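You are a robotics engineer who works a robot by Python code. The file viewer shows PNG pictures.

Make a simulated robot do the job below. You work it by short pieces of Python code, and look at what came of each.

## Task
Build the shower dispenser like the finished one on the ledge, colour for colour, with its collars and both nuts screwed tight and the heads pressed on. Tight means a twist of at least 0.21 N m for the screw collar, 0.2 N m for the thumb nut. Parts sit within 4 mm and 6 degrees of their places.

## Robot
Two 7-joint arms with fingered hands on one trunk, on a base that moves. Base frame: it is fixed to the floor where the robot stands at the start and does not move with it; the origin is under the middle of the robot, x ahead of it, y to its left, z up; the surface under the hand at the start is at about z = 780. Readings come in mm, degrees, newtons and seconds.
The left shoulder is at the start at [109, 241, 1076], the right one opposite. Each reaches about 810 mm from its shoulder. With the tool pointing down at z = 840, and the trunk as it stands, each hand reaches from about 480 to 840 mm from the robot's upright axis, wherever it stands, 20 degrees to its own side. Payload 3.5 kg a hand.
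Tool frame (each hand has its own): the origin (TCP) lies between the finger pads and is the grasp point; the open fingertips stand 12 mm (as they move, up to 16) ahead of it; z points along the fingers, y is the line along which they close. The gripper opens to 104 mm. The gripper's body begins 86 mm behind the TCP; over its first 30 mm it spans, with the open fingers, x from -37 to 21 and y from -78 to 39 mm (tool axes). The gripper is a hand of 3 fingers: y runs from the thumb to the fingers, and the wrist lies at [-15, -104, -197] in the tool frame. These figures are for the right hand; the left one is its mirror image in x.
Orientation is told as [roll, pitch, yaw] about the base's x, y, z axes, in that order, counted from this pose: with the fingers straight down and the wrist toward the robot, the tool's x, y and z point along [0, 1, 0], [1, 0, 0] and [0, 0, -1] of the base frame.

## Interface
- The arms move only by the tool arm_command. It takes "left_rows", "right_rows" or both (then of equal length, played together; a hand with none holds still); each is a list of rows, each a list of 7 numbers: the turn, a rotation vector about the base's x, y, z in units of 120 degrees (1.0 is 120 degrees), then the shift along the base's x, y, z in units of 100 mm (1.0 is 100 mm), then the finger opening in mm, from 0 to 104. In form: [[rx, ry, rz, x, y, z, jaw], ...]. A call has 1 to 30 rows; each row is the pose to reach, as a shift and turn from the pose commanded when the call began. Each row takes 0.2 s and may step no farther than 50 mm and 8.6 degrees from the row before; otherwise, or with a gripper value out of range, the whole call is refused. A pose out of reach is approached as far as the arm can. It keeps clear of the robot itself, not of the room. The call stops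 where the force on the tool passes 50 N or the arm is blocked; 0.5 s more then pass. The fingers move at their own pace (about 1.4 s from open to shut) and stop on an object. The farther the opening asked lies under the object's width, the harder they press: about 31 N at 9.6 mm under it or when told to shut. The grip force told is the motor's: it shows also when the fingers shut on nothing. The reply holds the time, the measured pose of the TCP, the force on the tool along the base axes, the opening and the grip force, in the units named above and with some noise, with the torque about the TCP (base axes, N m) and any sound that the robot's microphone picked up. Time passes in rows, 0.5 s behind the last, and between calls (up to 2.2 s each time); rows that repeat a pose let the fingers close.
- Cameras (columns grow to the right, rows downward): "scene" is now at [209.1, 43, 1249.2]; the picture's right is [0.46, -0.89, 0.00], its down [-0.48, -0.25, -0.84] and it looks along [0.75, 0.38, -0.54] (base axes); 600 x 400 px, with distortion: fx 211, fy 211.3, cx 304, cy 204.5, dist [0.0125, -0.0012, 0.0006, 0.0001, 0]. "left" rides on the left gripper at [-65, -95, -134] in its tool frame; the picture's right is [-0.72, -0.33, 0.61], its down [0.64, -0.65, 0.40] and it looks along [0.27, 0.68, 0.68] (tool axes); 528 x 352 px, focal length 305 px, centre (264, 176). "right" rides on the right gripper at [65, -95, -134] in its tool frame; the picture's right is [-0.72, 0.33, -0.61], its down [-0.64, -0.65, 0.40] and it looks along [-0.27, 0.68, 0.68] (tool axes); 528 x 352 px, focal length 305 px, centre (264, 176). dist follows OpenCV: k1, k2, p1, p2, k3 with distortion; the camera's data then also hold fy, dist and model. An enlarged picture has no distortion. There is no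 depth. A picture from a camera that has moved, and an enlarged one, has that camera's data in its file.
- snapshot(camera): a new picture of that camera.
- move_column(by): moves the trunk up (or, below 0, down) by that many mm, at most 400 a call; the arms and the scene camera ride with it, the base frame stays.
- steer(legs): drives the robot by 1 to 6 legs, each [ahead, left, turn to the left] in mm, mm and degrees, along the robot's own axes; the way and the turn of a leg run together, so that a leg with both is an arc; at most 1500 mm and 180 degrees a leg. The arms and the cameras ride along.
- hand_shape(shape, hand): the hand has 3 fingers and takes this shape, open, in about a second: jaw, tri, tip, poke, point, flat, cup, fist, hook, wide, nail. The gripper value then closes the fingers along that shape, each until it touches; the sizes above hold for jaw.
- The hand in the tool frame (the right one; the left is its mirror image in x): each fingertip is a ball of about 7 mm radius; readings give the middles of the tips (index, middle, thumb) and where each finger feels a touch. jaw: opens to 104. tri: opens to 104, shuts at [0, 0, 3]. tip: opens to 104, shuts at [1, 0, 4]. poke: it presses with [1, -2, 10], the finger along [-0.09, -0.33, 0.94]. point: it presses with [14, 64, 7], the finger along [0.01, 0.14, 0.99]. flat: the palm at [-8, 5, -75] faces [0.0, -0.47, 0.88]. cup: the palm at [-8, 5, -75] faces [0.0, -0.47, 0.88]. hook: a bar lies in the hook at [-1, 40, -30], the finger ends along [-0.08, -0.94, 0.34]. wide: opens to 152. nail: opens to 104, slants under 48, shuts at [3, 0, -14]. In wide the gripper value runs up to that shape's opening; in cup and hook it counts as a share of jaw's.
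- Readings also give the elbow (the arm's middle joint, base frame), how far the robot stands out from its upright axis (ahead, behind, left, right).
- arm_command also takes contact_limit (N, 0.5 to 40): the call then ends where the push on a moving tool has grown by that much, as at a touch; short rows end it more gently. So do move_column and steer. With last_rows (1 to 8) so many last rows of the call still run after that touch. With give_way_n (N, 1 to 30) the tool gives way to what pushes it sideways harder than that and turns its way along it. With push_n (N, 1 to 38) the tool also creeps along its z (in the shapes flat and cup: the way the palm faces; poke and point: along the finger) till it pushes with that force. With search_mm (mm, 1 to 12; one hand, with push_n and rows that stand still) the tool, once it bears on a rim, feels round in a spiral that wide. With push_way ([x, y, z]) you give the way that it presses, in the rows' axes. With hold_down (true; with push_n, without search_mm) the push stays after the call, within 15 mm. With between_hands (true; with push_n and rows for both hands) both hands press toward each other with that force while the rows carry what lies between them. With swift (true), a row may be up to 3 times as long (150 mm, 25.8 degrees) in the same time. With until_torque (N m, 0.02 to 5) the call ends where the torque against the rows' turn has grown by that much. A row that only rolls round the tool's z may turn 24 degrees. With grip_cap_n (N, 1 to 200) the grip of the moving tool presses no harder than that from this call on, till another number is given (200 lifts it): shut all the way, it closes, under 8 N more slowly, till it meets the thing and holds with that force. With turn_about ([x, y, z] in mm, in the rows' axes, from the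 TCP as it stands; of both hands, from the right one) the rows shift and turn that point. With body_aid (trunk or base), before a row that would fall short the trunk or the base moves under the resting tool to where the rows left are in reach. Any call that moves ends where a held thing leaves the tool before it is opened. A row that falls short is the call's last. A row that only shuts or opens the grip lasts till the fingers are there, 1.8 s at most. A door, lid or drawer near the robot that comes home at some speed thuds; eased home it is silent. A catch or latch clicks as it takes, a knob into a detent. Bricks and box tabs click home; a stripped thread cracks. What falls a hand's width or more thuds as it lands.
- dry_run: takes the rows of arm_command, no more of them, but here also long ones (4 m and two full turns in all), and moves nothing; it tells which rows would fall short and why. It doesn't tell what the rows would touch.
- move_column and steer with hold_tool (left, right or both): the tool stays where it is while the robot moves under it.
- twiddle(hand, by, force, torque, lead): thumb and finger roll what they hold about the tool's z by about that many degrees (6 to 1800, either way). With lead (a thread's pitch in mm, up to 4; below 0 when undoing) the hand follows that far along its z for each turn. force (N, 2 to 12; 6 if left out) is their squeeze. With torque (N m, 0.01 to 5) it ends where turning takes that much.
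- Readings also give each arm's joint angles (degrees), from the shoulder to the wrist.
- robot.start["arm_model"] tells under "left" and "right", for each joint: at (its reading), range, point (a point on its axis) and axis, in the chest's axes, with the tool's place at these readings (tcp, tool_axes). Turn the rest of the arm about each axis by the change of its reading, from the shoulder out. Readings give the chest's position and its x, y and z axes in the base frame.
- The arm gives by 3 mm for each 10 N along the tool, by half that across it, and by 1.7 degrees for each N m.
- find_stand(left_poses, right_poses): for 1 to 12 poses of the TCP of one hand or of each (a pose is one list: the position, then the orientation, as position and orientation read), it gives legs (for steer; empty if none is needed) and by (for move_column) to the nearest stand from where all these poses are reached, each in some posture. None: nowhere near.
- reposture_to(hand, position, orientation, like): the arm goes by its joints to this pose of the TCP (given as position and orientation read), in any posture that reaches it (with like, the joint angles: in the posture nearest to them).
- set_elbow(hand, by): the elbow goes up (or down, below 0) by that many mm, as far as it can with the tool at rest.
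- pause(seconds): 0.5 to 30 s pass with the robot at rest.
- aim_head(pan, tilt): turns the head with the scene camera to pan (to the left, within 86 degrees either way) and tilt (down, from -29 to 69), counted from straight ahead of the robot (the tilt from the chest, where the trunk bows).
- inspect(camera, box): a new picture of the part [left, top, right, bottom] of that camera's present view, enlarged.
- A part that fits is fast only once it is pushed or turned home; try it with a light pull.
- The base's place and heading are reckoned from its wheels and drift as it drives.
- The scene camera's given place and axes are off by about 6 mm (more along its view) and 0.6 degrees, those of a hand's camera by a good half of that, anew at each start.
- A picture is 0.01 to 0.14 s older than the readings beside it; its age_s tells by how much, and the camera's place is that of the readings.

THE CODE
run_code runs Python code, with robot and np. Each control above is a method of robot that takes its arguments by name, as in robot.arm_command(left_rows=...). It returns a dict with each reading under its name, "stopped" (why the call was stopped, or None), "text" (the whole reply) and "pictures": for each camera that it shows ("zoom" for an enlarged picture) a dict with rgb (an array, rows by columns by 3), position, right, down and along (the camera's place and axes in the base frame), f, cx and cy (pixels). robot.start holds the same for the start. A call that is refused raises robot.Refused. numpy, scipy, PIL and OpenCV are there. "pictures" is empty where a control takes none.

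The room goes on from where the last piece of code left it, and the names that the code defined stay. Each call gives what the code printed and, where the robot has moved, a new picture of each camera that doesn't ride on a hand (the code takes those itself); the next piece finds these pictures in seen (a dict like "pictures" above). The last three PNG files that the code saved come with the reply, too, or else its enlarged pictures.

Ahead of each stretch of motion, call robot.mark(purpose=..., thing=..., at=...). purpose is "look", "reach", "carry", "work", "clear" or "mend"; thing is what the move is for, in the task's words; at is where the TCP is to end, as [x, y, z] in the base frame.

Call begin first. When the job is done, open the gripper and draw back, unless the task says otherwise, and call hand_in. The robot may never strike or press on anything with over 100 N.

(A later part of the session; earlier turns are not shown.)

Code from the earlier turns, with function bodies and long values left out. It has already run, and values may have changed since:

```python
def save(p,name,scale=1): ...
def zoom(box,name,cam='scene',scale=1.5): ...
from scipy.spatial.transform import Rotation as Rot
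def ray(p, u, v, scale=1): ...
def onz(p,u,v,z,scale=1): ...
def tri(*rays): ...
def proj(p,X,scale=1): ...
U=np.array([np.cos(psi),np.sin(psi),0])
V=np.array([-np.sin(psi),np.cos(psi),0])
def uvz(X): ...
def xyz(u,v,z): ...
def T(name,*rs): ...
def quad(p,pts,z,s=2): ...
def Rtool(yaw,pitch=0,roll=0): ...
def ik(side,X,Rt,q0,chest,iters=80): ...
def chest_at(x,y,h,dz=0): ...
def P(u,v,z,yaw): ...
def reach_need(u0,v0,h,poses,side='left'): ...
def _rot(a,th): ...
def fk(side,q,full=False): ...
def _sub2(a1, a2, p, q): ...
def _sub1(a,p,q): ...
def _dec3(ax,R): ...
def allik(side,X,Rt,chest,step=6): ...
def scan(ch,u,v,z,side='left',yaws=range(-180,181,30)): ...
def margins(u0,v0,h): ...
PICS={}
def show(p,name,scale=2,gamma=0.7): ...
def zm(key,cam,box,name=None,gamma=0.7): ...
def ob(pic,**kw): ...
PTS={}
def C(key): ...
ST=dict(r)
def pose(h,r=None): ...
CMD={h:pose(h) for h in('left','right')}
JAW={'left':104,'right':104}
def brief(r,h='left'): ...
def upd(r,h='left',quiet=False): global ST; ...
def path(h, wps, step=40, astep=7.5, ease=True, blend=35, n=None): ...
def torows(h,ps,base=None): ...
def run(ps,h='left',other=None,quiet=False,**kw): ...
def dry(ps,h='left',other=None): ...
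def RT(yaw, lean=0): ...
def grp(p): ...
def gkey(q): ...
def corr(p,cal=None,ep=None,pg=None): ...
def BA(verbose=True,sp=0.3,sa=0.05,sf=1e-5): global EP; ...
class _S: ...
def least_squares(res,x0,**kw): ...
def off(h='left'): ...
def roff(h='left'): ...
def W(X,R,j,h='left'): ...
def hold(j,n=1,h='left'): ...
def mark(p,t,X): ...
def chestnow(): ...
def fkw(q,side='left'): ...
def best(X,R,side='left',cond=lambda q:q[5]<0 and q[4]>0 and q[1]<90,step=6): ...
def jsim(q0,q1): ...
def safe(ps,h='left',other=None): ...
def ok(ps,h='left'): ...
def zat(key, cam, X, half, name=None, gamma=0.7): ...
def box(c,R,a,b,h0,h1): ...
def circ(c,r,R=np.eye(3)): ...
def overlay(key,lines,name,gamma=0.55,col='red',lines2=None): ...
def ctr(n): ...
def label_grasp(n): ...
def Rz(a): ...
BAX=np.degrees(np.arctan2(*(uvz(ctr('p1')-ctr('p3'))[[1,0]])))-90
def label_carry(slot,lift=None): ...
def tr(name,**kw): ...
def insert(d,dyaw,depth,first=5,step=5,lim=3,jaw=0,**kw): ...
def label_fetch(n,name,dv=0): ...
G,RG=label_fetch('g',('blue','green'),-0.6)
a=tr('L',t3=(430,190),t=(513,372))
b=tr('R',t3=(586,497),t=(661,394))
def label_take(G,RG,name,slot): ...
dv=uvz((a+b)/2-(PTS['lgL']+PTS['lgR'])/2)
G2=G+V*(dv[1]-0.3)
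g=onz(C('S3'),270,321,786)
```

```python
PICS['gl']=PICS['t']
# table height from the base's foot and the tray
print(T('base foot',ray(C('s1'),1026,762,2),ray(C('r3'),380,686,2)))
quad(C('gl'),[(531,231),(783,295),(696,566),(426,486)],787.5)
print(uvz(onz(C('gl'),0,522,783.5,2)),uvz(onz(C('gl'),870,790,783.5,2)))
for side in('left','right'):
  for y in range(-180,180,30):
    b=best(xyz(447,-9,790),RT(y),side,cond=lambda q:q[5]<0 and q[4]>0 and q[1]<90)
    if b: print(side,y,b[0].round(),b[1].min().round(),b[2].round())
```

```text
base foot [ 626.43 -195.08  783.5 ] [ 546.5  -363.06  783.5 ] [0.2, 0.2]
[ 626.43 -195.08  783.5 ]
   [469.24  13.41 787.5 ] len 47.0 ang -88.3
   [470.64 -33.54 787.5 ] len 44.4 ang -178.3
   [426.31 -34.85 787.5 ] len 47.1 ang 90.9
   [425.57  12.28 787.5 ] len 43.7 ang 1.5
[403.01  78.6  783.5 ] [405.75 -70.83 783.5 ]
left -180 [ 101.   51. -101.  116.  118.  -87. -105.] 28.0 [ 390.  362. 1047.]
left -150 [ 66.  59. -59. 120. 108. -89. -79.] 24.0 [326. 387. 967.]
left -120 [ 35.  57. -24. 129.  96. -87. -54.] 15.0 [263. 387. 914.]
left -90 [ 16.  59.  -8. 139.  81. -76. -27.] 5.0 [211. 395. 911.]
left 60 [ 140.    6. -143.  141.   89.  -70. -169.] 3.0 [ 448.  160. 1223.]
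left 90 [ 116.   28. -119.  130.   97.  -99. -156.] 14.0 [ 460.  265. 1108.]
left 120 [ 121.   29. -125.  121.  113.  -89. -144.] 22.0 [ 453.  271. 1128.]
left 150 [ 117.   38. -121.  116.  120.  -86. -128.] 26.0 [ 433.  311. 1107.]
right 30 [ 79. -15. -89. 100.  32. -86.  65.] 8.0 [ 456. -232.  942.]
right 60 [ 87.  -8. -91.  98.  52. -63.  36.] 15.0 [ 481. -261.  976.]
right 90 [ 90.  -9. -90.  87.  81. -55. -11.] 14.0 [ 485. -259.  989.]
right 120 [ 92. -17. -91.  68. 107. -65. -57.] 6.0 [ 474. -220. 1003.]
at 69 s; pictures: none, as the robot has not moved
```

```python
def RL(yaw,leanv=0,leanu=0):
    # leanv: wrist leans toward +v ; leanu: toward +u
    return Rot.from_rotvec(-U*np.radians(leanv)).as_matrix()@RT(yaw,leanu)
def chest_h(dh,du=0,dv=0):
    cp,cR=chestnow(); c=np.array([83.8,-108.1,0]); return c+Rz(dh)@(cp-c)+U*du+V*dv, Rz(dh)@cR
PO=dict(orPick=(xyz(687,329,828),RL(0,-5)),s3=(xyz(559.5,-296,834),RL(-180,5)),s3up=(xyz(559.5,-296,880),RL(-180,5)),green=(xyz(448,-11,788),RT(-180)),
 gb=(xyz(575,415,885),RT(15)),ob=(xyz(605,513,885),RT(111)),ob2=(xyz(605,513,885),RT(-69)),ob3=(xyz(605,513,960),RT(21)),p3=(xyz(601,-295,930),RT(0)),plate=(xyz(755,386,790),RT(0)),platep=(xyz(600,-227,950),RT(0)),n2=(xyz(497,205,798),RT(-120)),n2b=(xyz(497,205,798),RT(-60)),c3=(xyz(492,308,798),RT(-60)),
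 pump=(xyz(530,570,990),RT(30)),pump3=(xyz(601,-295,1060),RT(-60)),head=(xyz(674,523,803),RT(90)),head3=(xyz(601,-295,990),RT(-90)))
print(list(PO))
for dh,du,dv in[(0,0,0),(-6,0,0),(-10,0,0),(-14,0,0),(-8,0,-25),(0,20,-40)]:
    ch=chest_h(dh,du,dv); o=[]
    for n,(X,R) in PO.items():
        s=[a for a in allik('left',X,R,ch,10) if a[0][5]<0 and a[0][4]>0 and a[0][1]<90]
        o.append(max(a[1].min() for a in s) if s else -1)
    print(dh,du,dv,np.round(o).astype(int))
```

```text
['orPick', 's3', 's3up', 'green', 'gb', 'ob', 'ob2', 'ob3', 'p3', 'plate', 'platep', 'n2', 'n2b', 'c3', 'pump', 'pump3', 'head', 'head3']
0 0 0 [51  7  8 29 36 15 -1 34 26 51 32 23 23 31 25 39 42 40]
-6 0 0 [44 21 19 23 33 16 -1 28 34 54 30 20 23 27 23 40 44 49]
-10 0 0 [43 25 20 19 30 12 -1 27 32 54 29 17 23 24 20 38 45 49]
-14 0 0 [42 25 23 16 29 13 -1 26 30 53 25 14 24 21 19 38 40 48]
-8 0 -25 [45 26 20 20 31 16 -1 30 34 44 28 14 27 23 24 38 31 49]
0 20 -40 [53 24 19 22 36 19 -1 35 31 45 31 18 27 27 26 43 33 49]
at 69 s; pictures: none, as the robot has not moved
```

```python
def chain(wps,h='left'):
    t=robot.dry_run(**{h+'_rows':torows(h,[(X,R,JAW[h]) for X,R in wps])})['text']; print(t.split('\n')[0])
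print(ST['left_joint angles'])
for lean in(5,10):
    chain([(xyz(687,329,880),RL(0,-lean)),(xyz(687,329,828),RL(0,-lean)),(xyz(687,329,900),RL(0,-lean)),(xyz(600,100,940),RL(-60)),(xyz(520,-100,960),RL(-120)),(xyz(510,-290,950),RL(-175,lean)),(xyz(559.5,-296,900),RL(-180,lean)),(xyz(559.5,-296,833),RL(-180,lean)),(xyz(559.5,-296,900),RL(-180,lean)),(xyz(480,-280,920),RL(-180)),(xyz(448,-11,900),RL(-180)),(xyz(448,-11,788),RL(-180))])
    b=best(xyz(559.5,-296,834),RL(-180,lean));print(b[0].round(),b[2])
```

```text
[135.9, 60.0, -110.8, 127.2, 71.6, -96.3, 98.7]
every row is in reach
[ 101.  -16.  -89.   19.  119. -107. -128.] [ 472.79   34.81 1047.98]
every row is in reach
[ 103.   -8.  -97.   35.  130.  -98. -126.] [ 485.29   79.02 1054.13]
at 69 s; pictures: scene
```

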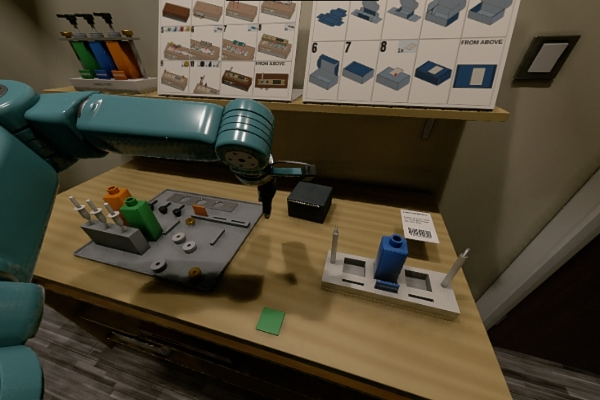

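```python
JAW['left']=18
c=(PTS['loL']+PTS['loR'])/2+U*0.6; print(uvz(c))
RG=Rz(0.7)@RL(0,-7); G=np.array([c[0],c[1],825.5])-RG@np.array([-0.5,-0.6,3.6])
ps=safe(path('left',[(G+[0,0,85]-V*40-U*10,RG,28),(G+[0,0,50],RG,28),(G+[0,0,26],RG,28)],step=42,blend=25))
mark('reach','orange label',G)
r=run(ps); print(r['left_joint angles'],uvz(pose('left')[0]-G),r['left_fingertips'])
zat('t3','left',G,60,'z0.png'); zat('t','scene',G,60,'z1.png'); zat('t2','right',G,50,'z2.png')
for k in('t3','t','t2'): print(proj(C(k),[PTS['loL'],PTS['loR']],2))
```

```text
[686.87 328.73 833.6 ]
t 71.6 left uvz [687.4 328.2 854. ] rpy [7.0, 0.3, 16.8] F [ 0.2  0.4 -0.6] M [0.01 0.02 0.02] gap 25.6 grip 0.2 stop: None
    left joints allow a turn about the tool's z of: [80.0, -150.0]
[124.4, 92.8, -111.0, 94.2, 70.3, -55.4, 20.3] [-0.03 -0.64 24.87] [[-0.1, 20.4, 4.5], [9.2, -3.7, -47.4], [0.0, -22.0, 2.7]]
[[377.14 473.26]
 [651.78 223.46]]
[[516.49 372.55]
 [664.06 397.47]]
[[503.02 307.3 ]
 [554.52 361.5 ]]
at 72 s; pictures: scene, z0.png, z1.png, z2.png
```

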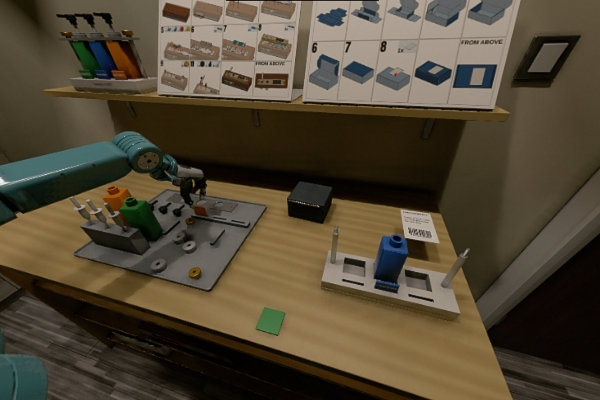

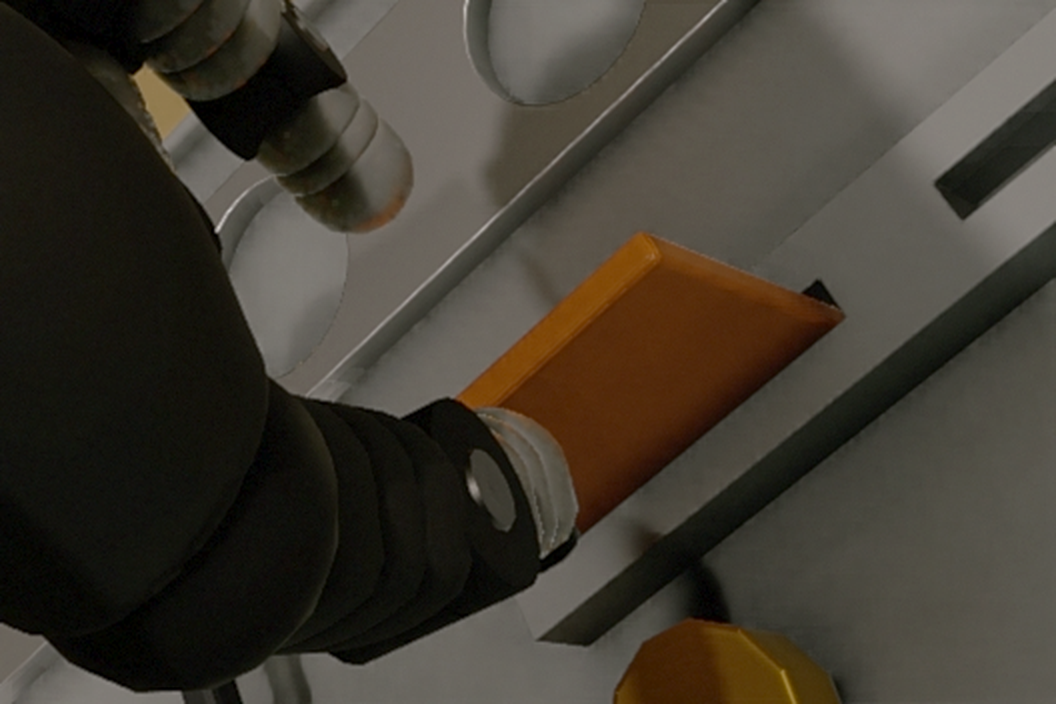

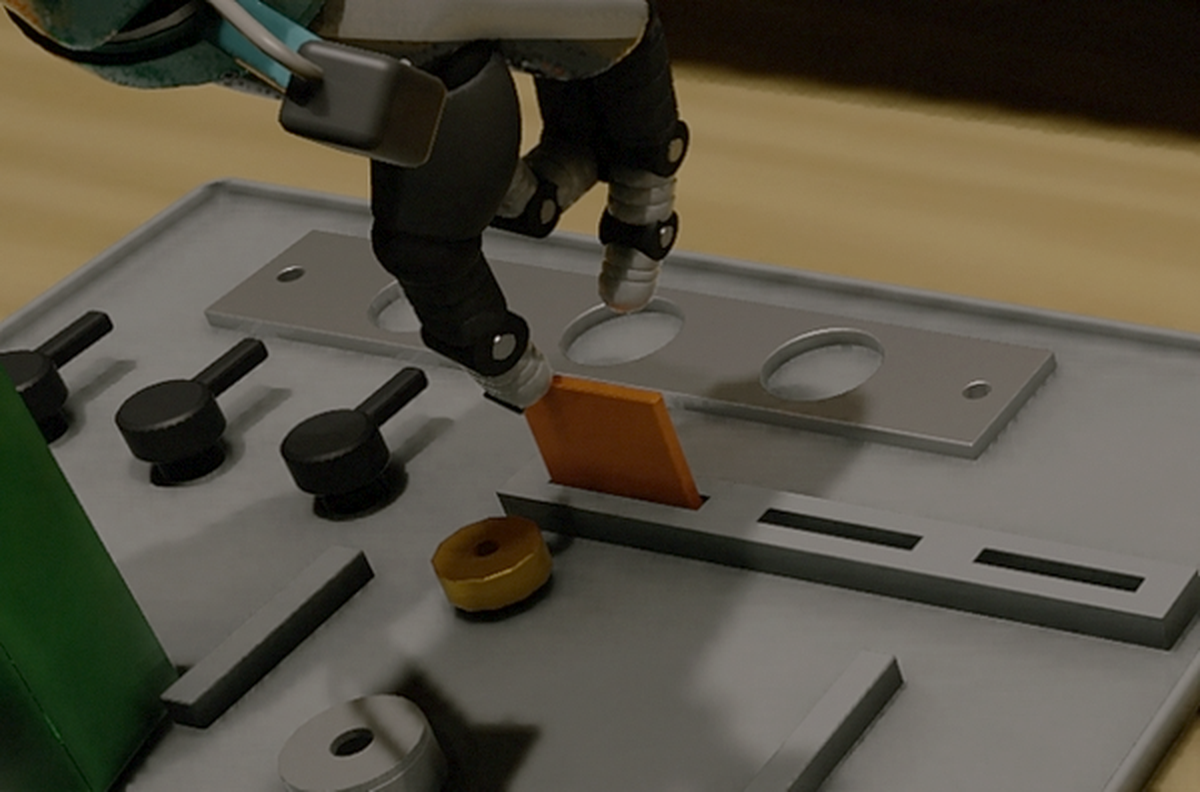

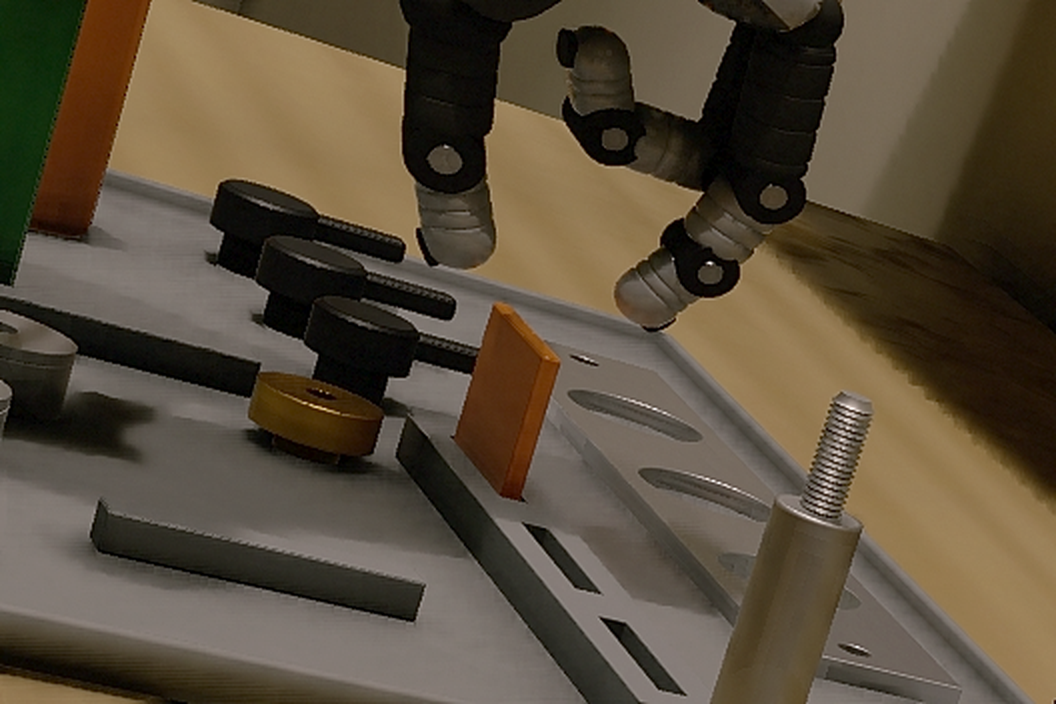

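```python
G=G+V*1.3
X0,R0_=CMD['left']
r=run([(X0+(G-X0)*f,RG,j) for f,j in((0.25,26),(0.65,22),(0.92,18),(1,16))],quiet=True)
r=run(hold(0),grip_cap_n=8); print(r['left_fingertips'],uvz(pose('left')[0]-G))
assert r['left_gripper_force']>4 and 'left_touch' in r
mark('carry','orange label',ctr('s3')+[0,0,17])
run([(G+[0,0,z],RG,0) for z in (4,13,28)],quiet=True)
RP=Rz(BAX)@RL(-180,7); S=ctr('s3'); A=S+[0,0,10+38.5]-RP@np.array([-0.5,-0.6,3.6])
ps=path('left',[(G+[0,0,70],RG,0),(xyz(620,120,945),RL(-55),0),(xyz(525,-90,965),RL(-120),0),(xyz(520,-280,955),RL(-174,7),0),(A+[0,0,45],RP,0),(A,RP,0)],step=45,astep=8.1,blend=25); print(len(ps)); safe(ps)
r=run(ps); print(r['left_joint angles'],uvz(pose('left')[0]-A))
zat('t3','left',S+[0,0,15],55,'z0.png',0.5); zat('t','scene',S+[0,0,15],60,'z1.png',0.5); zat('t2','right',S+[0,0,15],50,'z2.png',0.5)
```

```text
t 74.4 left uvz [688.1 330.6 829.7] rpy [7.1, 0.3, 17.0] F [-0.2 -0.2  0. ] M [ 0.01 -0.    0.03] gap 0.7 grip 8.2 stop: None
    left_mean force: [0.0, -0.06, 0.26]
    left_touch: [[-2.6, 2.5, 4.4], -, [0.7, -2.2, 3.2]]
    right_mean force: [0.12, -0.09, 0.06]
    left joints allow a turn about the tool's z of: [80.0, -150.0]
[[-2.1, 7.4, 4.8], [8.4, -3.7, -51.8], [-0.2, -8.4, 2.3]] [0.67 0.46 0.57]
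27
t 81.3 left uvz [ 558.9 -296.1  868.7] rpy [7.5, -0.1, -162.8] F [ 0.9  0.1 -0.6] M [-0.03 -0.02  0.01] gap 0.1 grip 8.2 stop: None
    left_touch: [[-0.9, 1.7, 3.2], -, [-1.5, -2.5, 2.7]]
    left joints allow a turn about the tool's z of: [10.0, -110.0]
[105.4, -9.0, -92.1, 32.9, 127.2, -103.3, -121.5] [-0.14 -0.58 -0.76]
at 81 s; pictures: scene, z0.png, z1.png, z2.png
```

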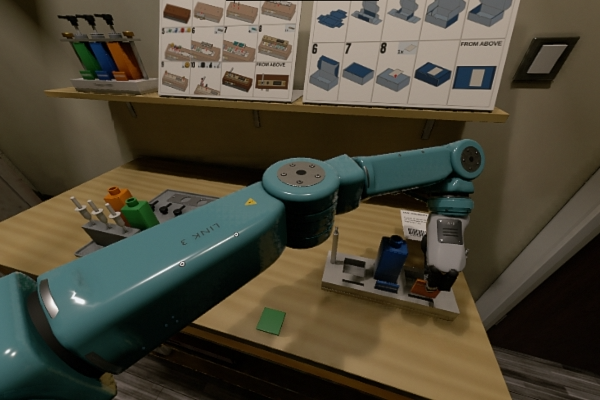

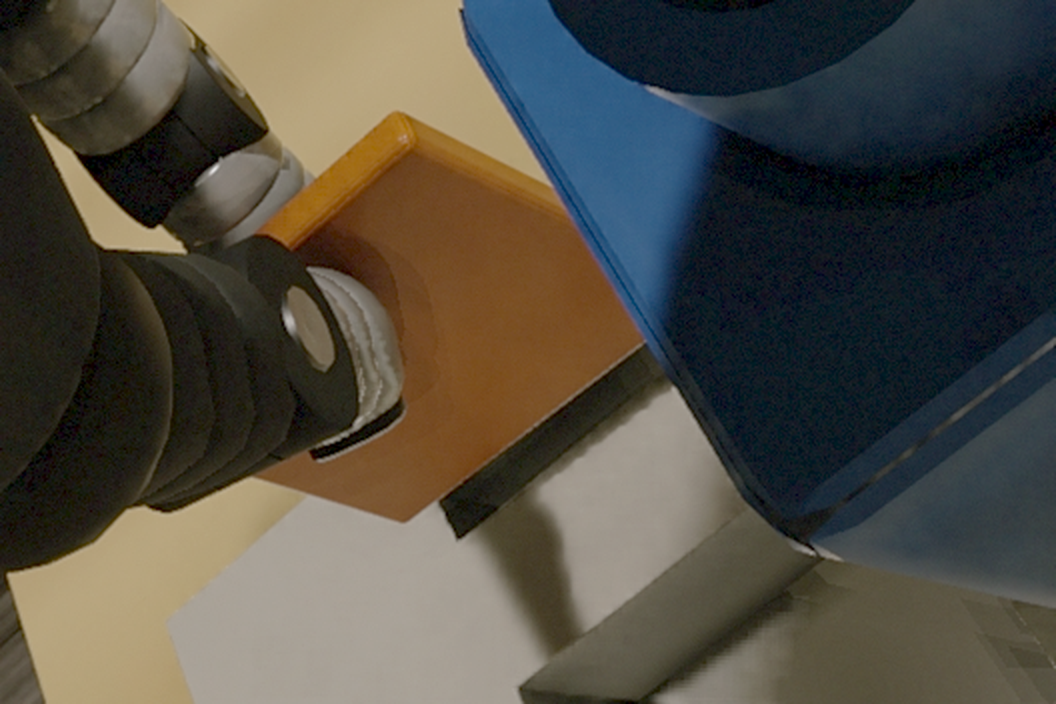

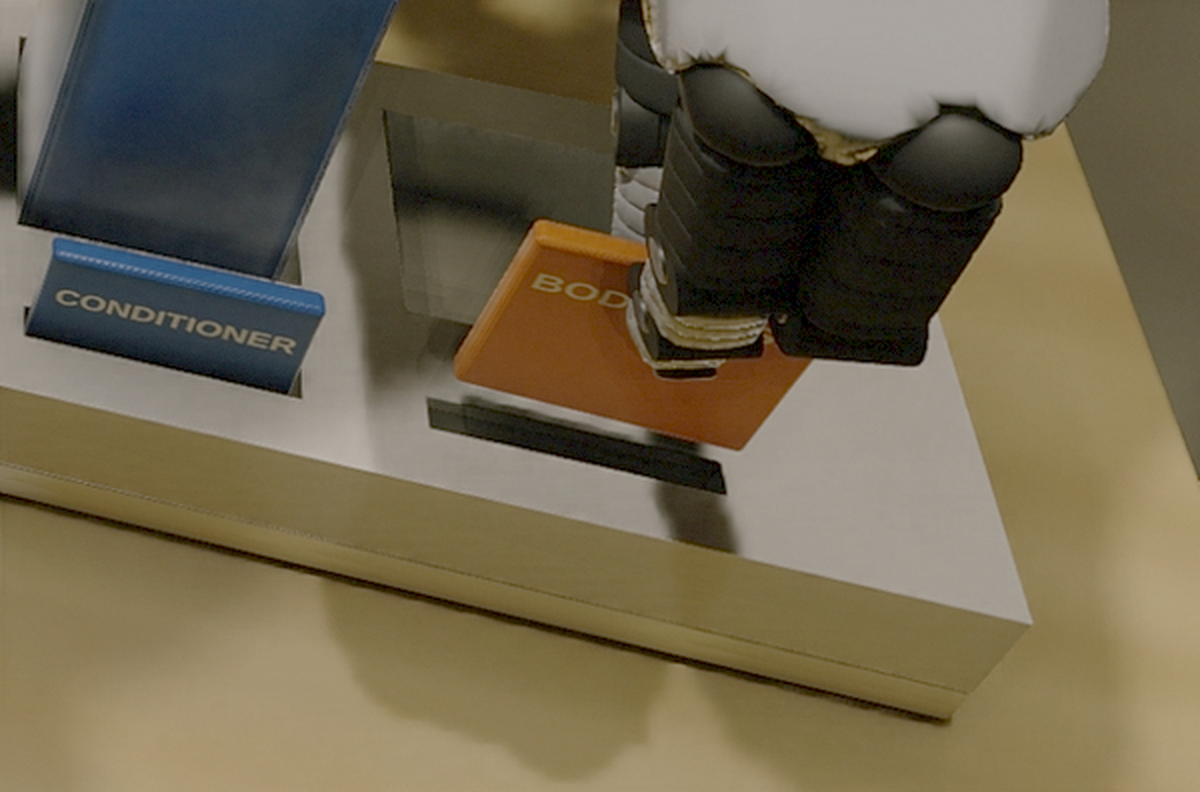

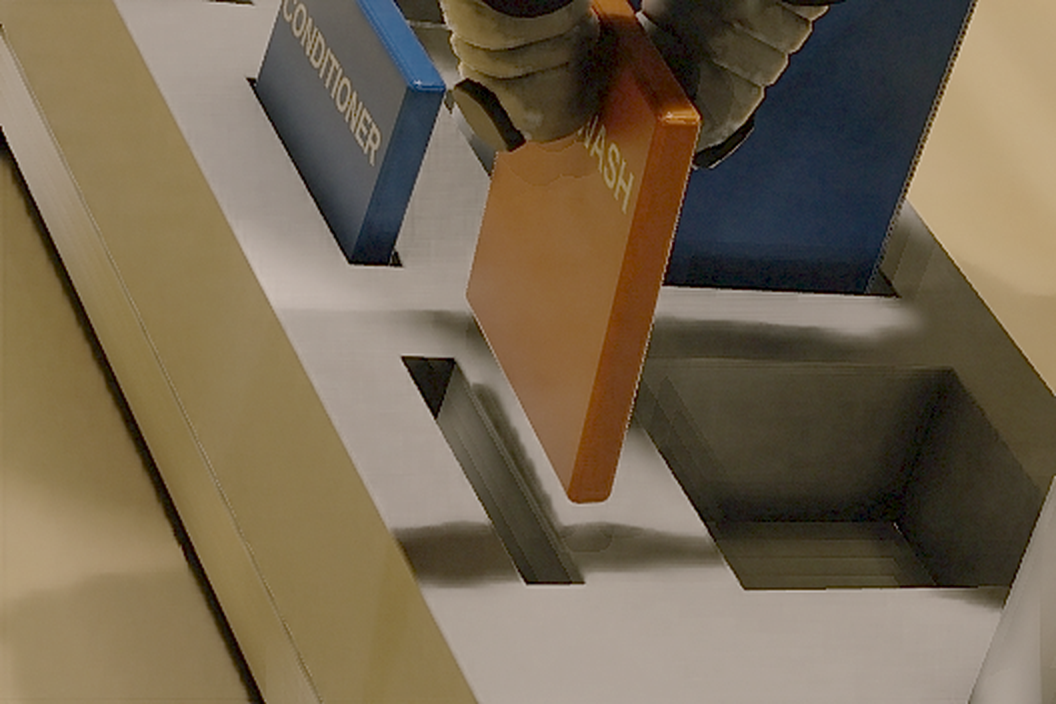

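```python
a=tr('lab FL',t=(457,379),t2=(467,297))
b=tr('lab FR',t=(741,451),t2=(568,499))
b2=tr('lab BR',t3=(403,523),t2=(608,500))
tl=tr('top L mid',t=(539,224),t3=(402,117))
def onplane(p,uv,n,d,s=2):
    o,r_=ray(p,*uv,s); return o+r_*(d-o@n)/(r_@n)
print('top R front/back',uvz(onplane(C('t2'),(661,120),V,uvz(b)[1])),uvz(onplane(C('t2'),(699,120),V,uvz(b)[1])))
c=tr('slot FL',t=(429,428),t2=(400,356))
d=tr('slot FR',t=(727,494),t2=(526,583))
e=tr('slot TR',t3=(457,541),t2=(585,584))
print([uvz(PTS['s3'+k]) for k in('FL','FR','TL','TR')])
```

```text
lab FL [ 560.45 -274.19  826.87] [0.0, 0.0]
lab FR [ 558.61 -317.96  827.68] [0.1, 0.1]
lab BR [ 562.6  -319.96  828.48] [0.8, 0.8]
top L mid [ 558.79 -274.18  874.68] [0.9, 0.9]
top R front/back [ 554.72 -317.96  873.98] [ 558.5  -317.96  874.36]
slot FL [ 556.32 -271.86  817.27] [0.1, 0.1]
slot FR [ 556.86 -318.81  817.52] [0.0, 0.0]
slot TR [ 562.95 -320.71  818.21] [0.8, 0.8]
[array([ 556.51, -272.08,  817.31]), array([ 556.94, -318.89,  817.37]), array([ 562.21, -272.03,  817.29]), array([ 562.78, -318.64,  817.34])]
at 81 s; pictures: none, as the robot has not moved
```

```python
def fixpose(foot,target,Rc,h='left'):
    X0,R0_=CMD[h]; Xm=pose(h)[0]
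    return X0+(Rc@(Xm-foot)+np.array([target[0],target[1],foot[2]])-Xm), Rc@R0_
def rv(ax,deg): return Rot.from_rotvec(np.array(ax)*np.radians(deg)).as_matrix()
foot=(a+b)/2+U*2.0
Rc=rv(V,3.0)@Rz(2.9)@rv(U,0.5)
X1,R1=fixpose(foot,ctr('s3'),Rc)
def lower(X1,R1,depth,first=5,step=5,h='left',jaw=0):
    zs=[first*0.4,first]+list(np.arange(first+step,depth+step-1e-6,step))
    return [(X1+[0,0,-min(z,depth)],R1,jaw) for z in zs]
ps=lower(X1,R1,37); safe(ps)
r=run(ps,contact_limit=3); print(r['left_joint angles'])
zat('t','scene',S+[0,0,15],60,'z1.png',0.5); zat('t2','right',S+[0,0,15],50,'z2.png',0.5)
```

```text
t 83.8 left uvz [ 559.5 -295.3  836.7] rpy [6.1, -2.8, -160.0] F [ 0.1 -0.1  1.9] M [-0.05 -0.01  0.  ] gap 1.1 grip 7.9 stop: stopped in row 9 (left hand): the force on the tool changed by as much as was asked; the commanded pose now lies on the row's line, as far along as the tool got
    left_touch: [[-0.7, 1.2, 4.2], -, [-1.2, -3.1, 4.1]]
    left joints allow a turn about the tool's z of: [0.0, -90.0]
    stopped in row 9 (left hand): the force on the tool changed by as much as was asked; the commanded pose now lies on the row's line, as far along as the tool got
[101.8, -12.7, -94.5, 23.5, 128.3, -104.2, -124.5]
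at 84 s; pictures: scene, z1.png, z2.png
```

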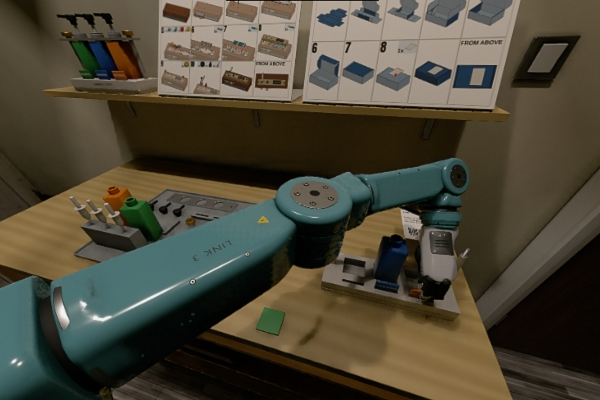

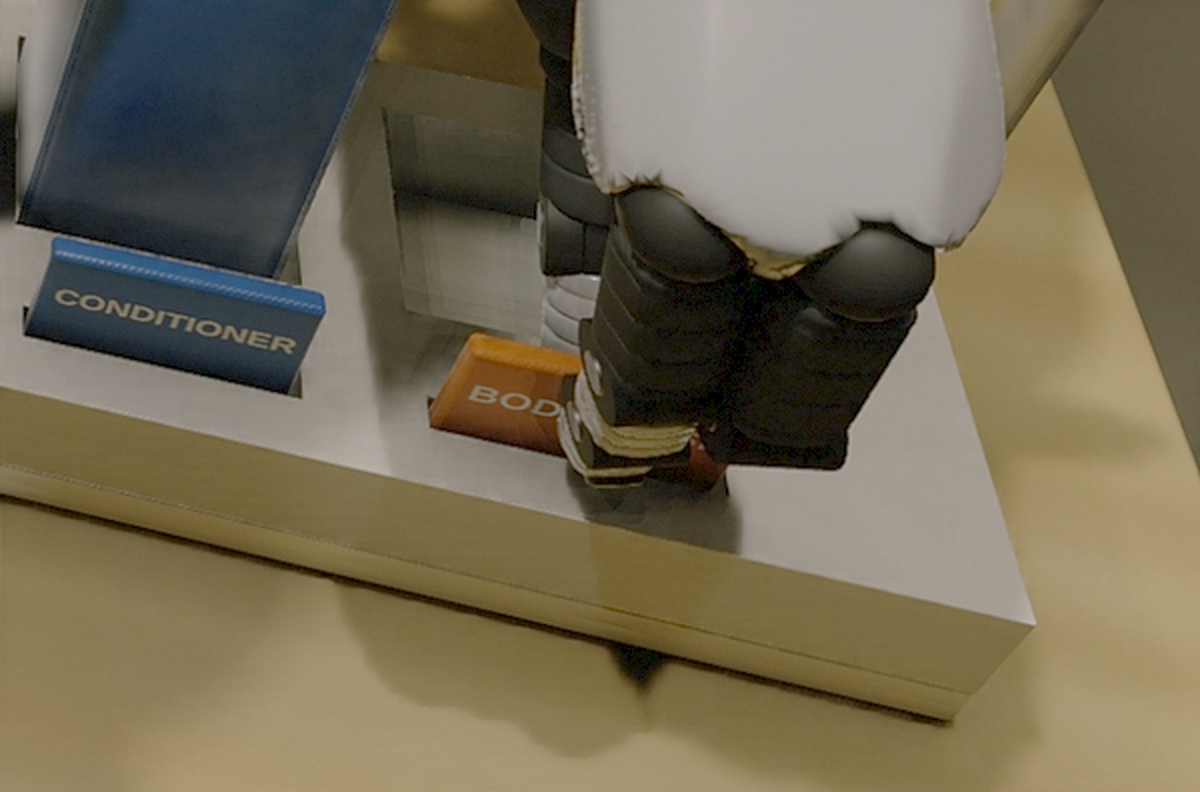

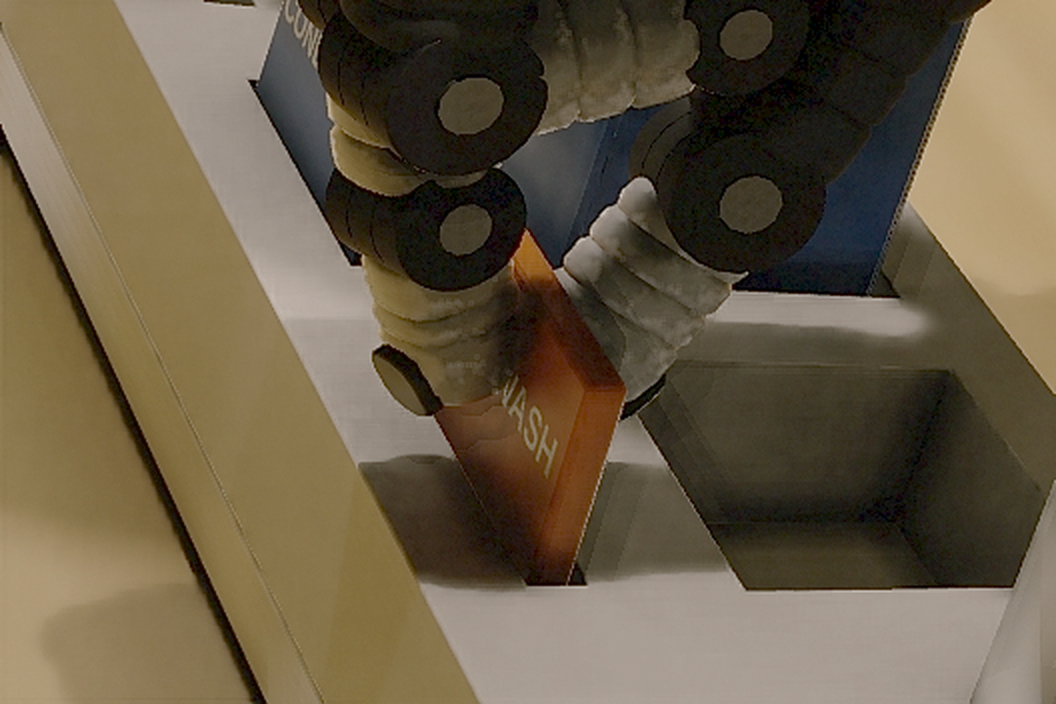

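```python
X0,R0_=CMD['left']
mark('clear','orange label',X0+[0,0,40])
run([(X0,R0_,22),(X0,R0_,22),(X0+[0,0,7],R0_,24),(X0+[0,0,24],R0_,26)],quiet=True)
GL=xyz(447.9,-10.7,783.5); RN=RT(-180+1.5)
ps=safe(path('left',[(xyz(535,-296,905),RL(-180,5),40),(xyz(470,-220,925),RT(-180),60),(GL+[0,0,105],RN,90),(GL+[0,0,70],RN,100)],step=42,blend=25))
mark('mend','green label (fallen on the table)',GL+[0,0,10])
r=run(ps); print(r['left_joint angles'])
r=upd(robot.hand_shape(shape='nail',hand='left')); JAW['left']=104; print(r['left_fingertips'])
zat('t3','left',GL,70,'z0.png'); zat('t','scene',GL+[0,0,20],80,'z1.png')
```

```text
t 88.6 left uvz [446.2 -10.  851.5] rpy [-0.1, 0.0, -162.3] F [ 0.1  0.4 -0.1] M [-0.    0.03  0.01] gap 91.8 grip 0.0 stop: None
    left joints allow a turn about the tool's z of: [110.0, -90.0]
[107.3, 53.2, -96.0, 118.2, 125.6, -92.2, -100.0]
t 89.5 left uvz [446.5 -10.1 851.8] rpy [-0.1, 0.1, -162.3] F [-0.4  0.1  0.3] M [ 0.01 -0.   -0.04] gap 102.5 grip 0.0 stop: None
[[0.0, 58.3, 1.9], [9.6, -3.5, -48.0], [0.2, -59.3, 2.5]]
at 90 s; pictures: scene, z0.png, z1.png
```

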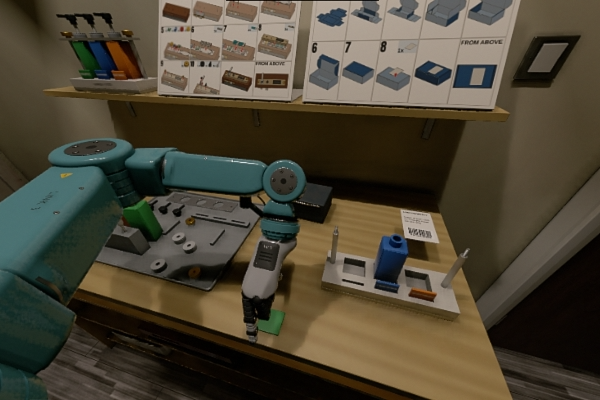

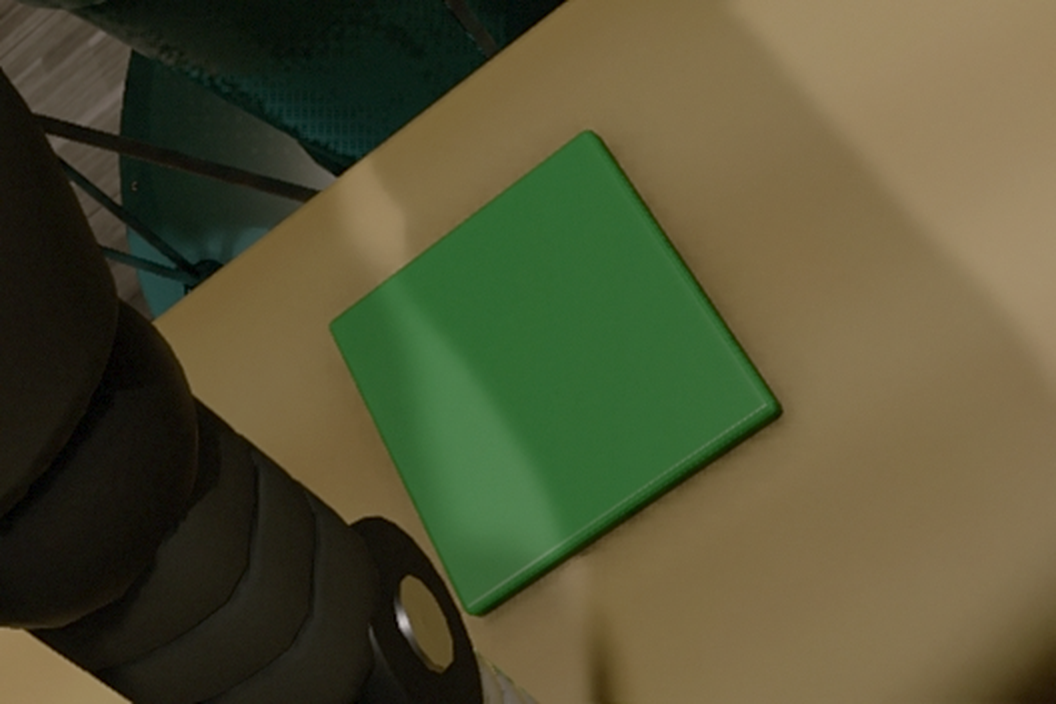

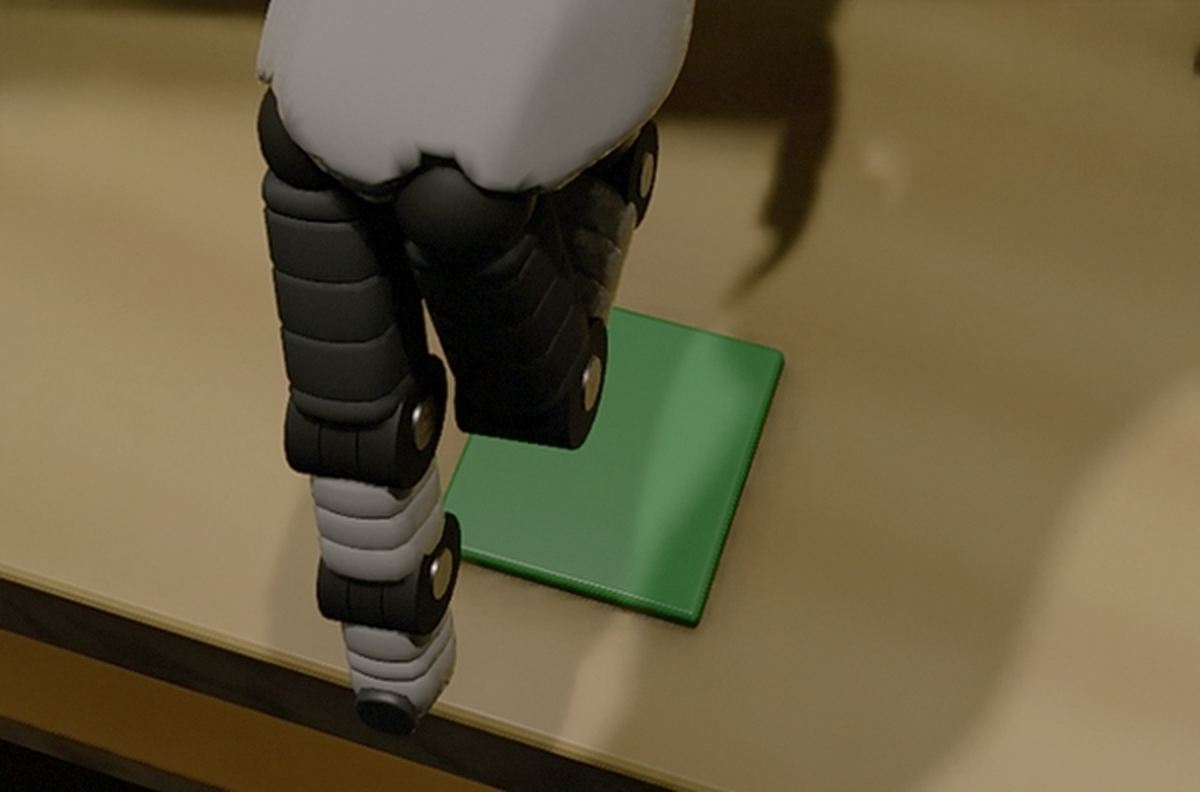

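```python
quad(C('t3'),[(328,326),(591,127),(781,407),(472,615)],787.0)
tr('a',t3=(328,326),gl=(696,566)); tr('b',t3=(591,127),gl=(426,486)); tr('c',t3=(781,407),gl=(531,231)); tr('d',t3=(472,615),gl=(783,295))
ps=path('left',[(GL+[0,0,24],RN,52)],step=14)
ps=[(X,R,52) for X,R,j in ps]+[(GL+[0,0,24],RN,52)]
r=run(ps); print(r['left_fingertips'])
zat('t3','left',GL,60,'z0.png'); zat('t','scene',GL+[0,0,10],60,'z1.png')
```

```text
[429.49 -33.93 787.  ] len 47.2 ang 91.2
   [428.51  13.28 787.  ] len 43.9 ang 1.5
   [472.43  14.4  787.  ] len 46.8 ang -88.9
   [473.33 -32.34 787.  ] len 43.9 ang -177.9
a [427.71 -34.59 784.39] [0.6, 0.6]
b [426.82  13.03 784.33] [0.3, 0.3]
c [471.08  14.2  783.92] [0.5, 0.5]
d [472.24 -33.11 784.46] [0.4, 0.4]
t 91.3 left uvz [447.  -10.1 807.5] rpy [-0.1, 0.1, -162.3] F [ 0.5 -0.2 -0.4] M [-0.01  0.01  0.03] gap 52.4 grip 0.0 stop: None
    left joints allow a turn about the tool's z of: [120.0, -90.0]
[[-0.1, 32.1, -10.7], [9.2, -4.2, -46.8], [-0.5, -33.6, -12.2]]
at 91 s; pictures: scene, z0.png, z1.png
```

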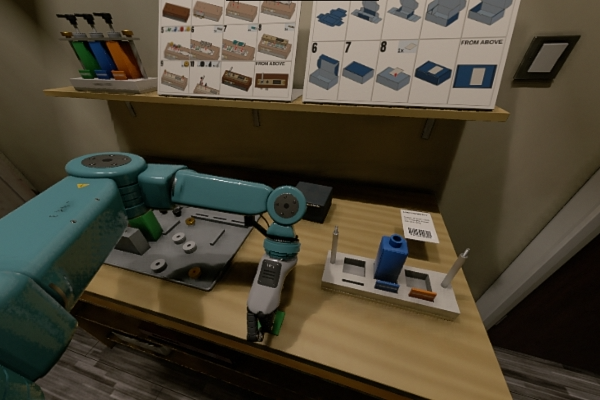

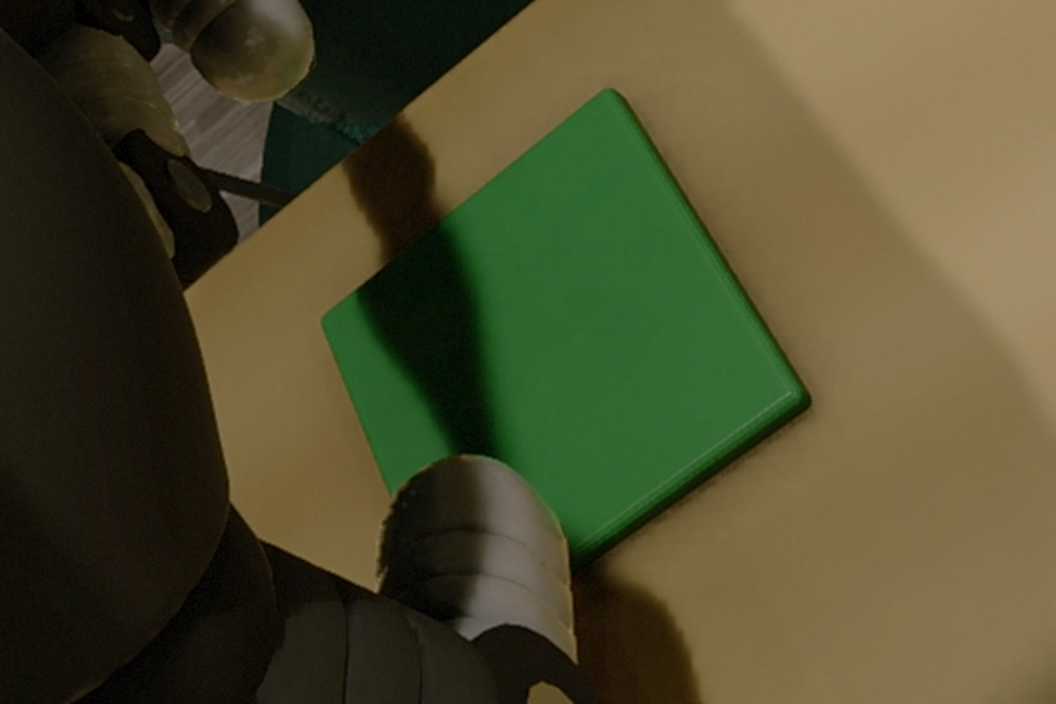

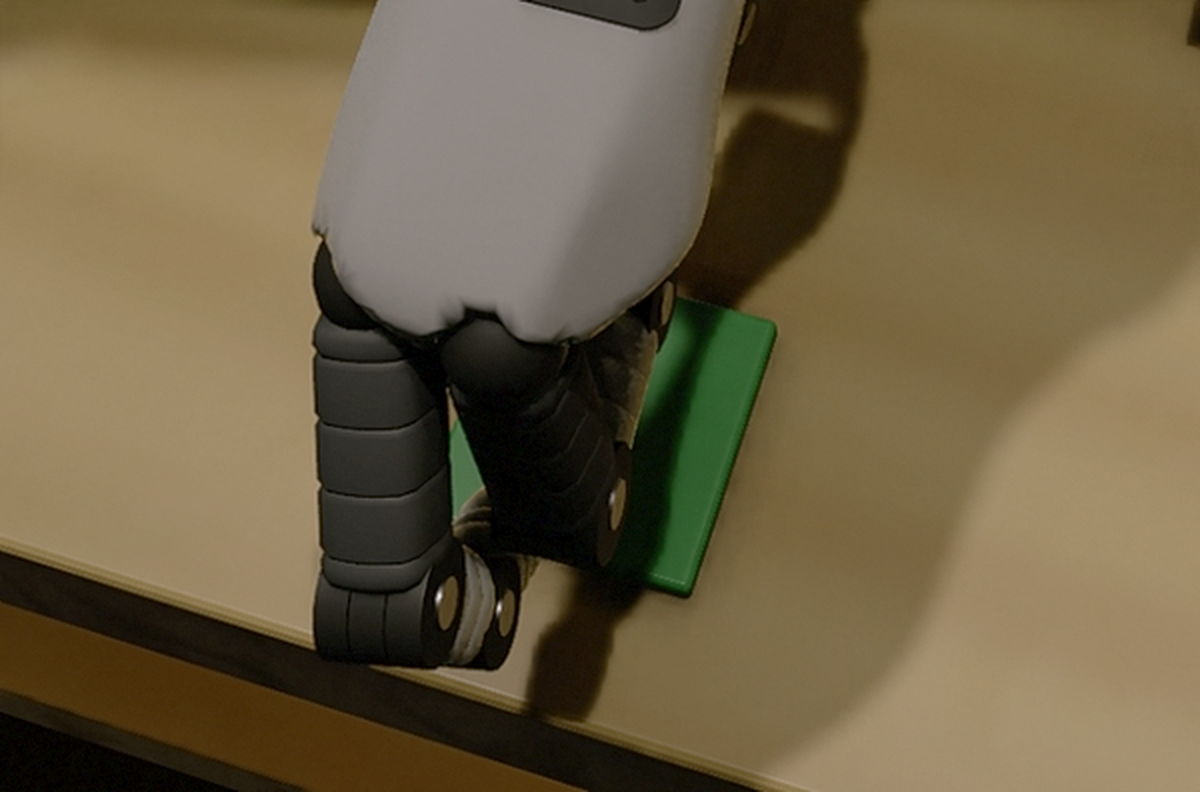

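```python
X1=xyz(449.6,-10.4,807.5)
ps=[(X1+[0,0,-z],RN,52) for z in (4,9,14,19,22,25,28,31)]
r=run(ps,contact_limit=3); print(r['left_fingertips'])
zat('t3','left',GL,60,'z0.png')
```

```text
t 93.6 left uvz [448.4 -10.  776.3] rpy [-0.1, 0.0, -162.3] F [ 0.1 -0.   1.1] M [ 0.02  0.04 -0.01] gap 52.3 grip 0.1 stop: stopped in row 8 (left hand): the force on the tool changed by as much as was asked; the commanded pose now lies on the row's line, as far along as the tool got
    left_touch: [[-3.6, 31.4, -2.8], -, -]
    left joints allow a turn about the tool's z of: [120.0, -100.0]
    stopped in row 8 (left hand): the force on the tool changed by as much as was asked; the commanded pose now lies on the row's line, as far along as the tool got
[[0.0, 33.2, -10.9], [9.2, -4.2, -46.8], [0.0, -33.7, -12.1]]
at 94 s; pictures: scene, z0.png
```

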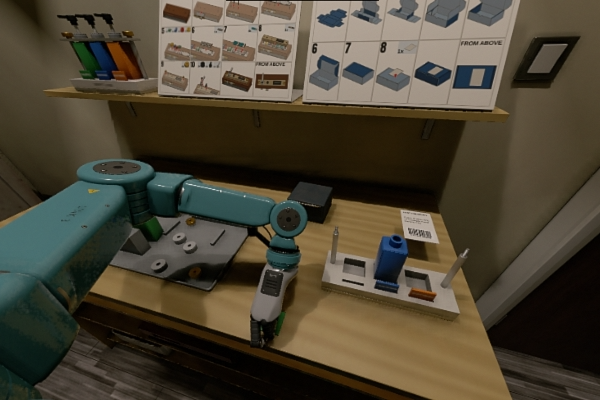

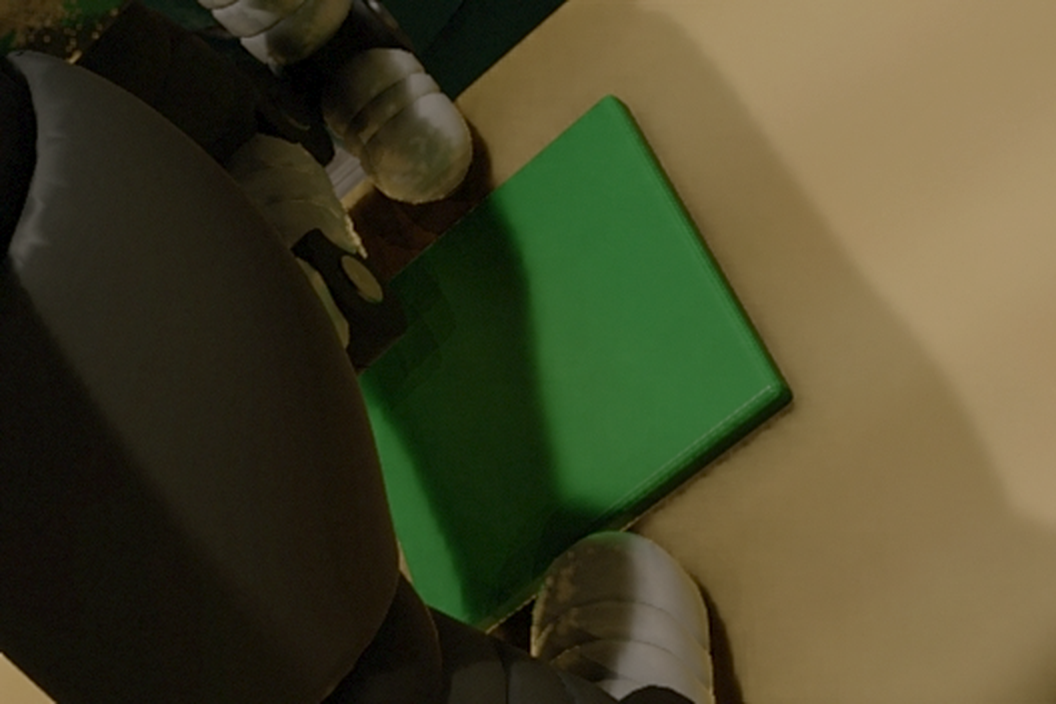

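```python
r=run(hold(52,2),push_n=3); 
r=run(hold(0,6),push_n=3,grip_cap_n=5); print(r['left_fingertips'])
X0,R0_=CMD['left']
r=run([(X0+[0,0,z],R0_,0) for z in (4,10,18,26)]); print(r['left_fingertips'])
zat('t3','left',GL+[0,0,25],60,'z0.png'); zat('t','scene',GL+[0,0,25],60,'z1.png')
```

```text
t 94.4 left uvz [450.2  -9.4 777.1] rpy [-0.1, -0.1, -162.3] F [0.7 0.6 2. ] M [0.01 0.1  0.02] gap 52.3 grip 0.0 stop: None
    left_mean force: [-0.03, -0.09, 2.38]
    left_touch: [[-2.9, 30.7, -2.9], -, -]
    right_mean force: [0.05, -0.02, -0.3]
    left joints allow a turn about the tool's z of: [120.0, -100.0]
t 96.1 left uvz [449.8  -8.4 776.5] rpy [-0.1, 0.0, -162.4] F [0.4 0.1 3.4] M [-0.03  0.02  0.02] gap 39.7 grip 5.1 stop: None
    left_mean force: [0.16, 0.04, 1.64]
    left_touch: [[2.4, 22.1, -6.9], -, [2.7, -22.9, -6.5]]
    right_mean force: [-0.02, -0.17, 0.02]
    left joints allow a turn about the tool's z of: [130.0, -100.0]
[[-1.0, 25.8, -14.2], [9.0, -3.8, -53.7], [-1.1, -27.6, -14.3]]
t 97.3 left uvz [448.6  -9.9 801.7] rpy [-0.1, 0.1, -162.4] F [ 0.6 -0.4  0.1] M [ 0.01 -0.    0.  ] gap 39.6 grip 5.1 stop: None
    left_touch: [[2.8, 22.4, -8.2], -, [2.0, -23.2, -7.8]]
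    left joints allow a turn about the tool's z of: [120.0, -100.0]
[[-1.7, 27.5, -13.1], [9.5, -2.8, -56.8], [-1.1, -27.6, -14.3]]
at 97 s; pictures: scene, z0.png, z1.png
```

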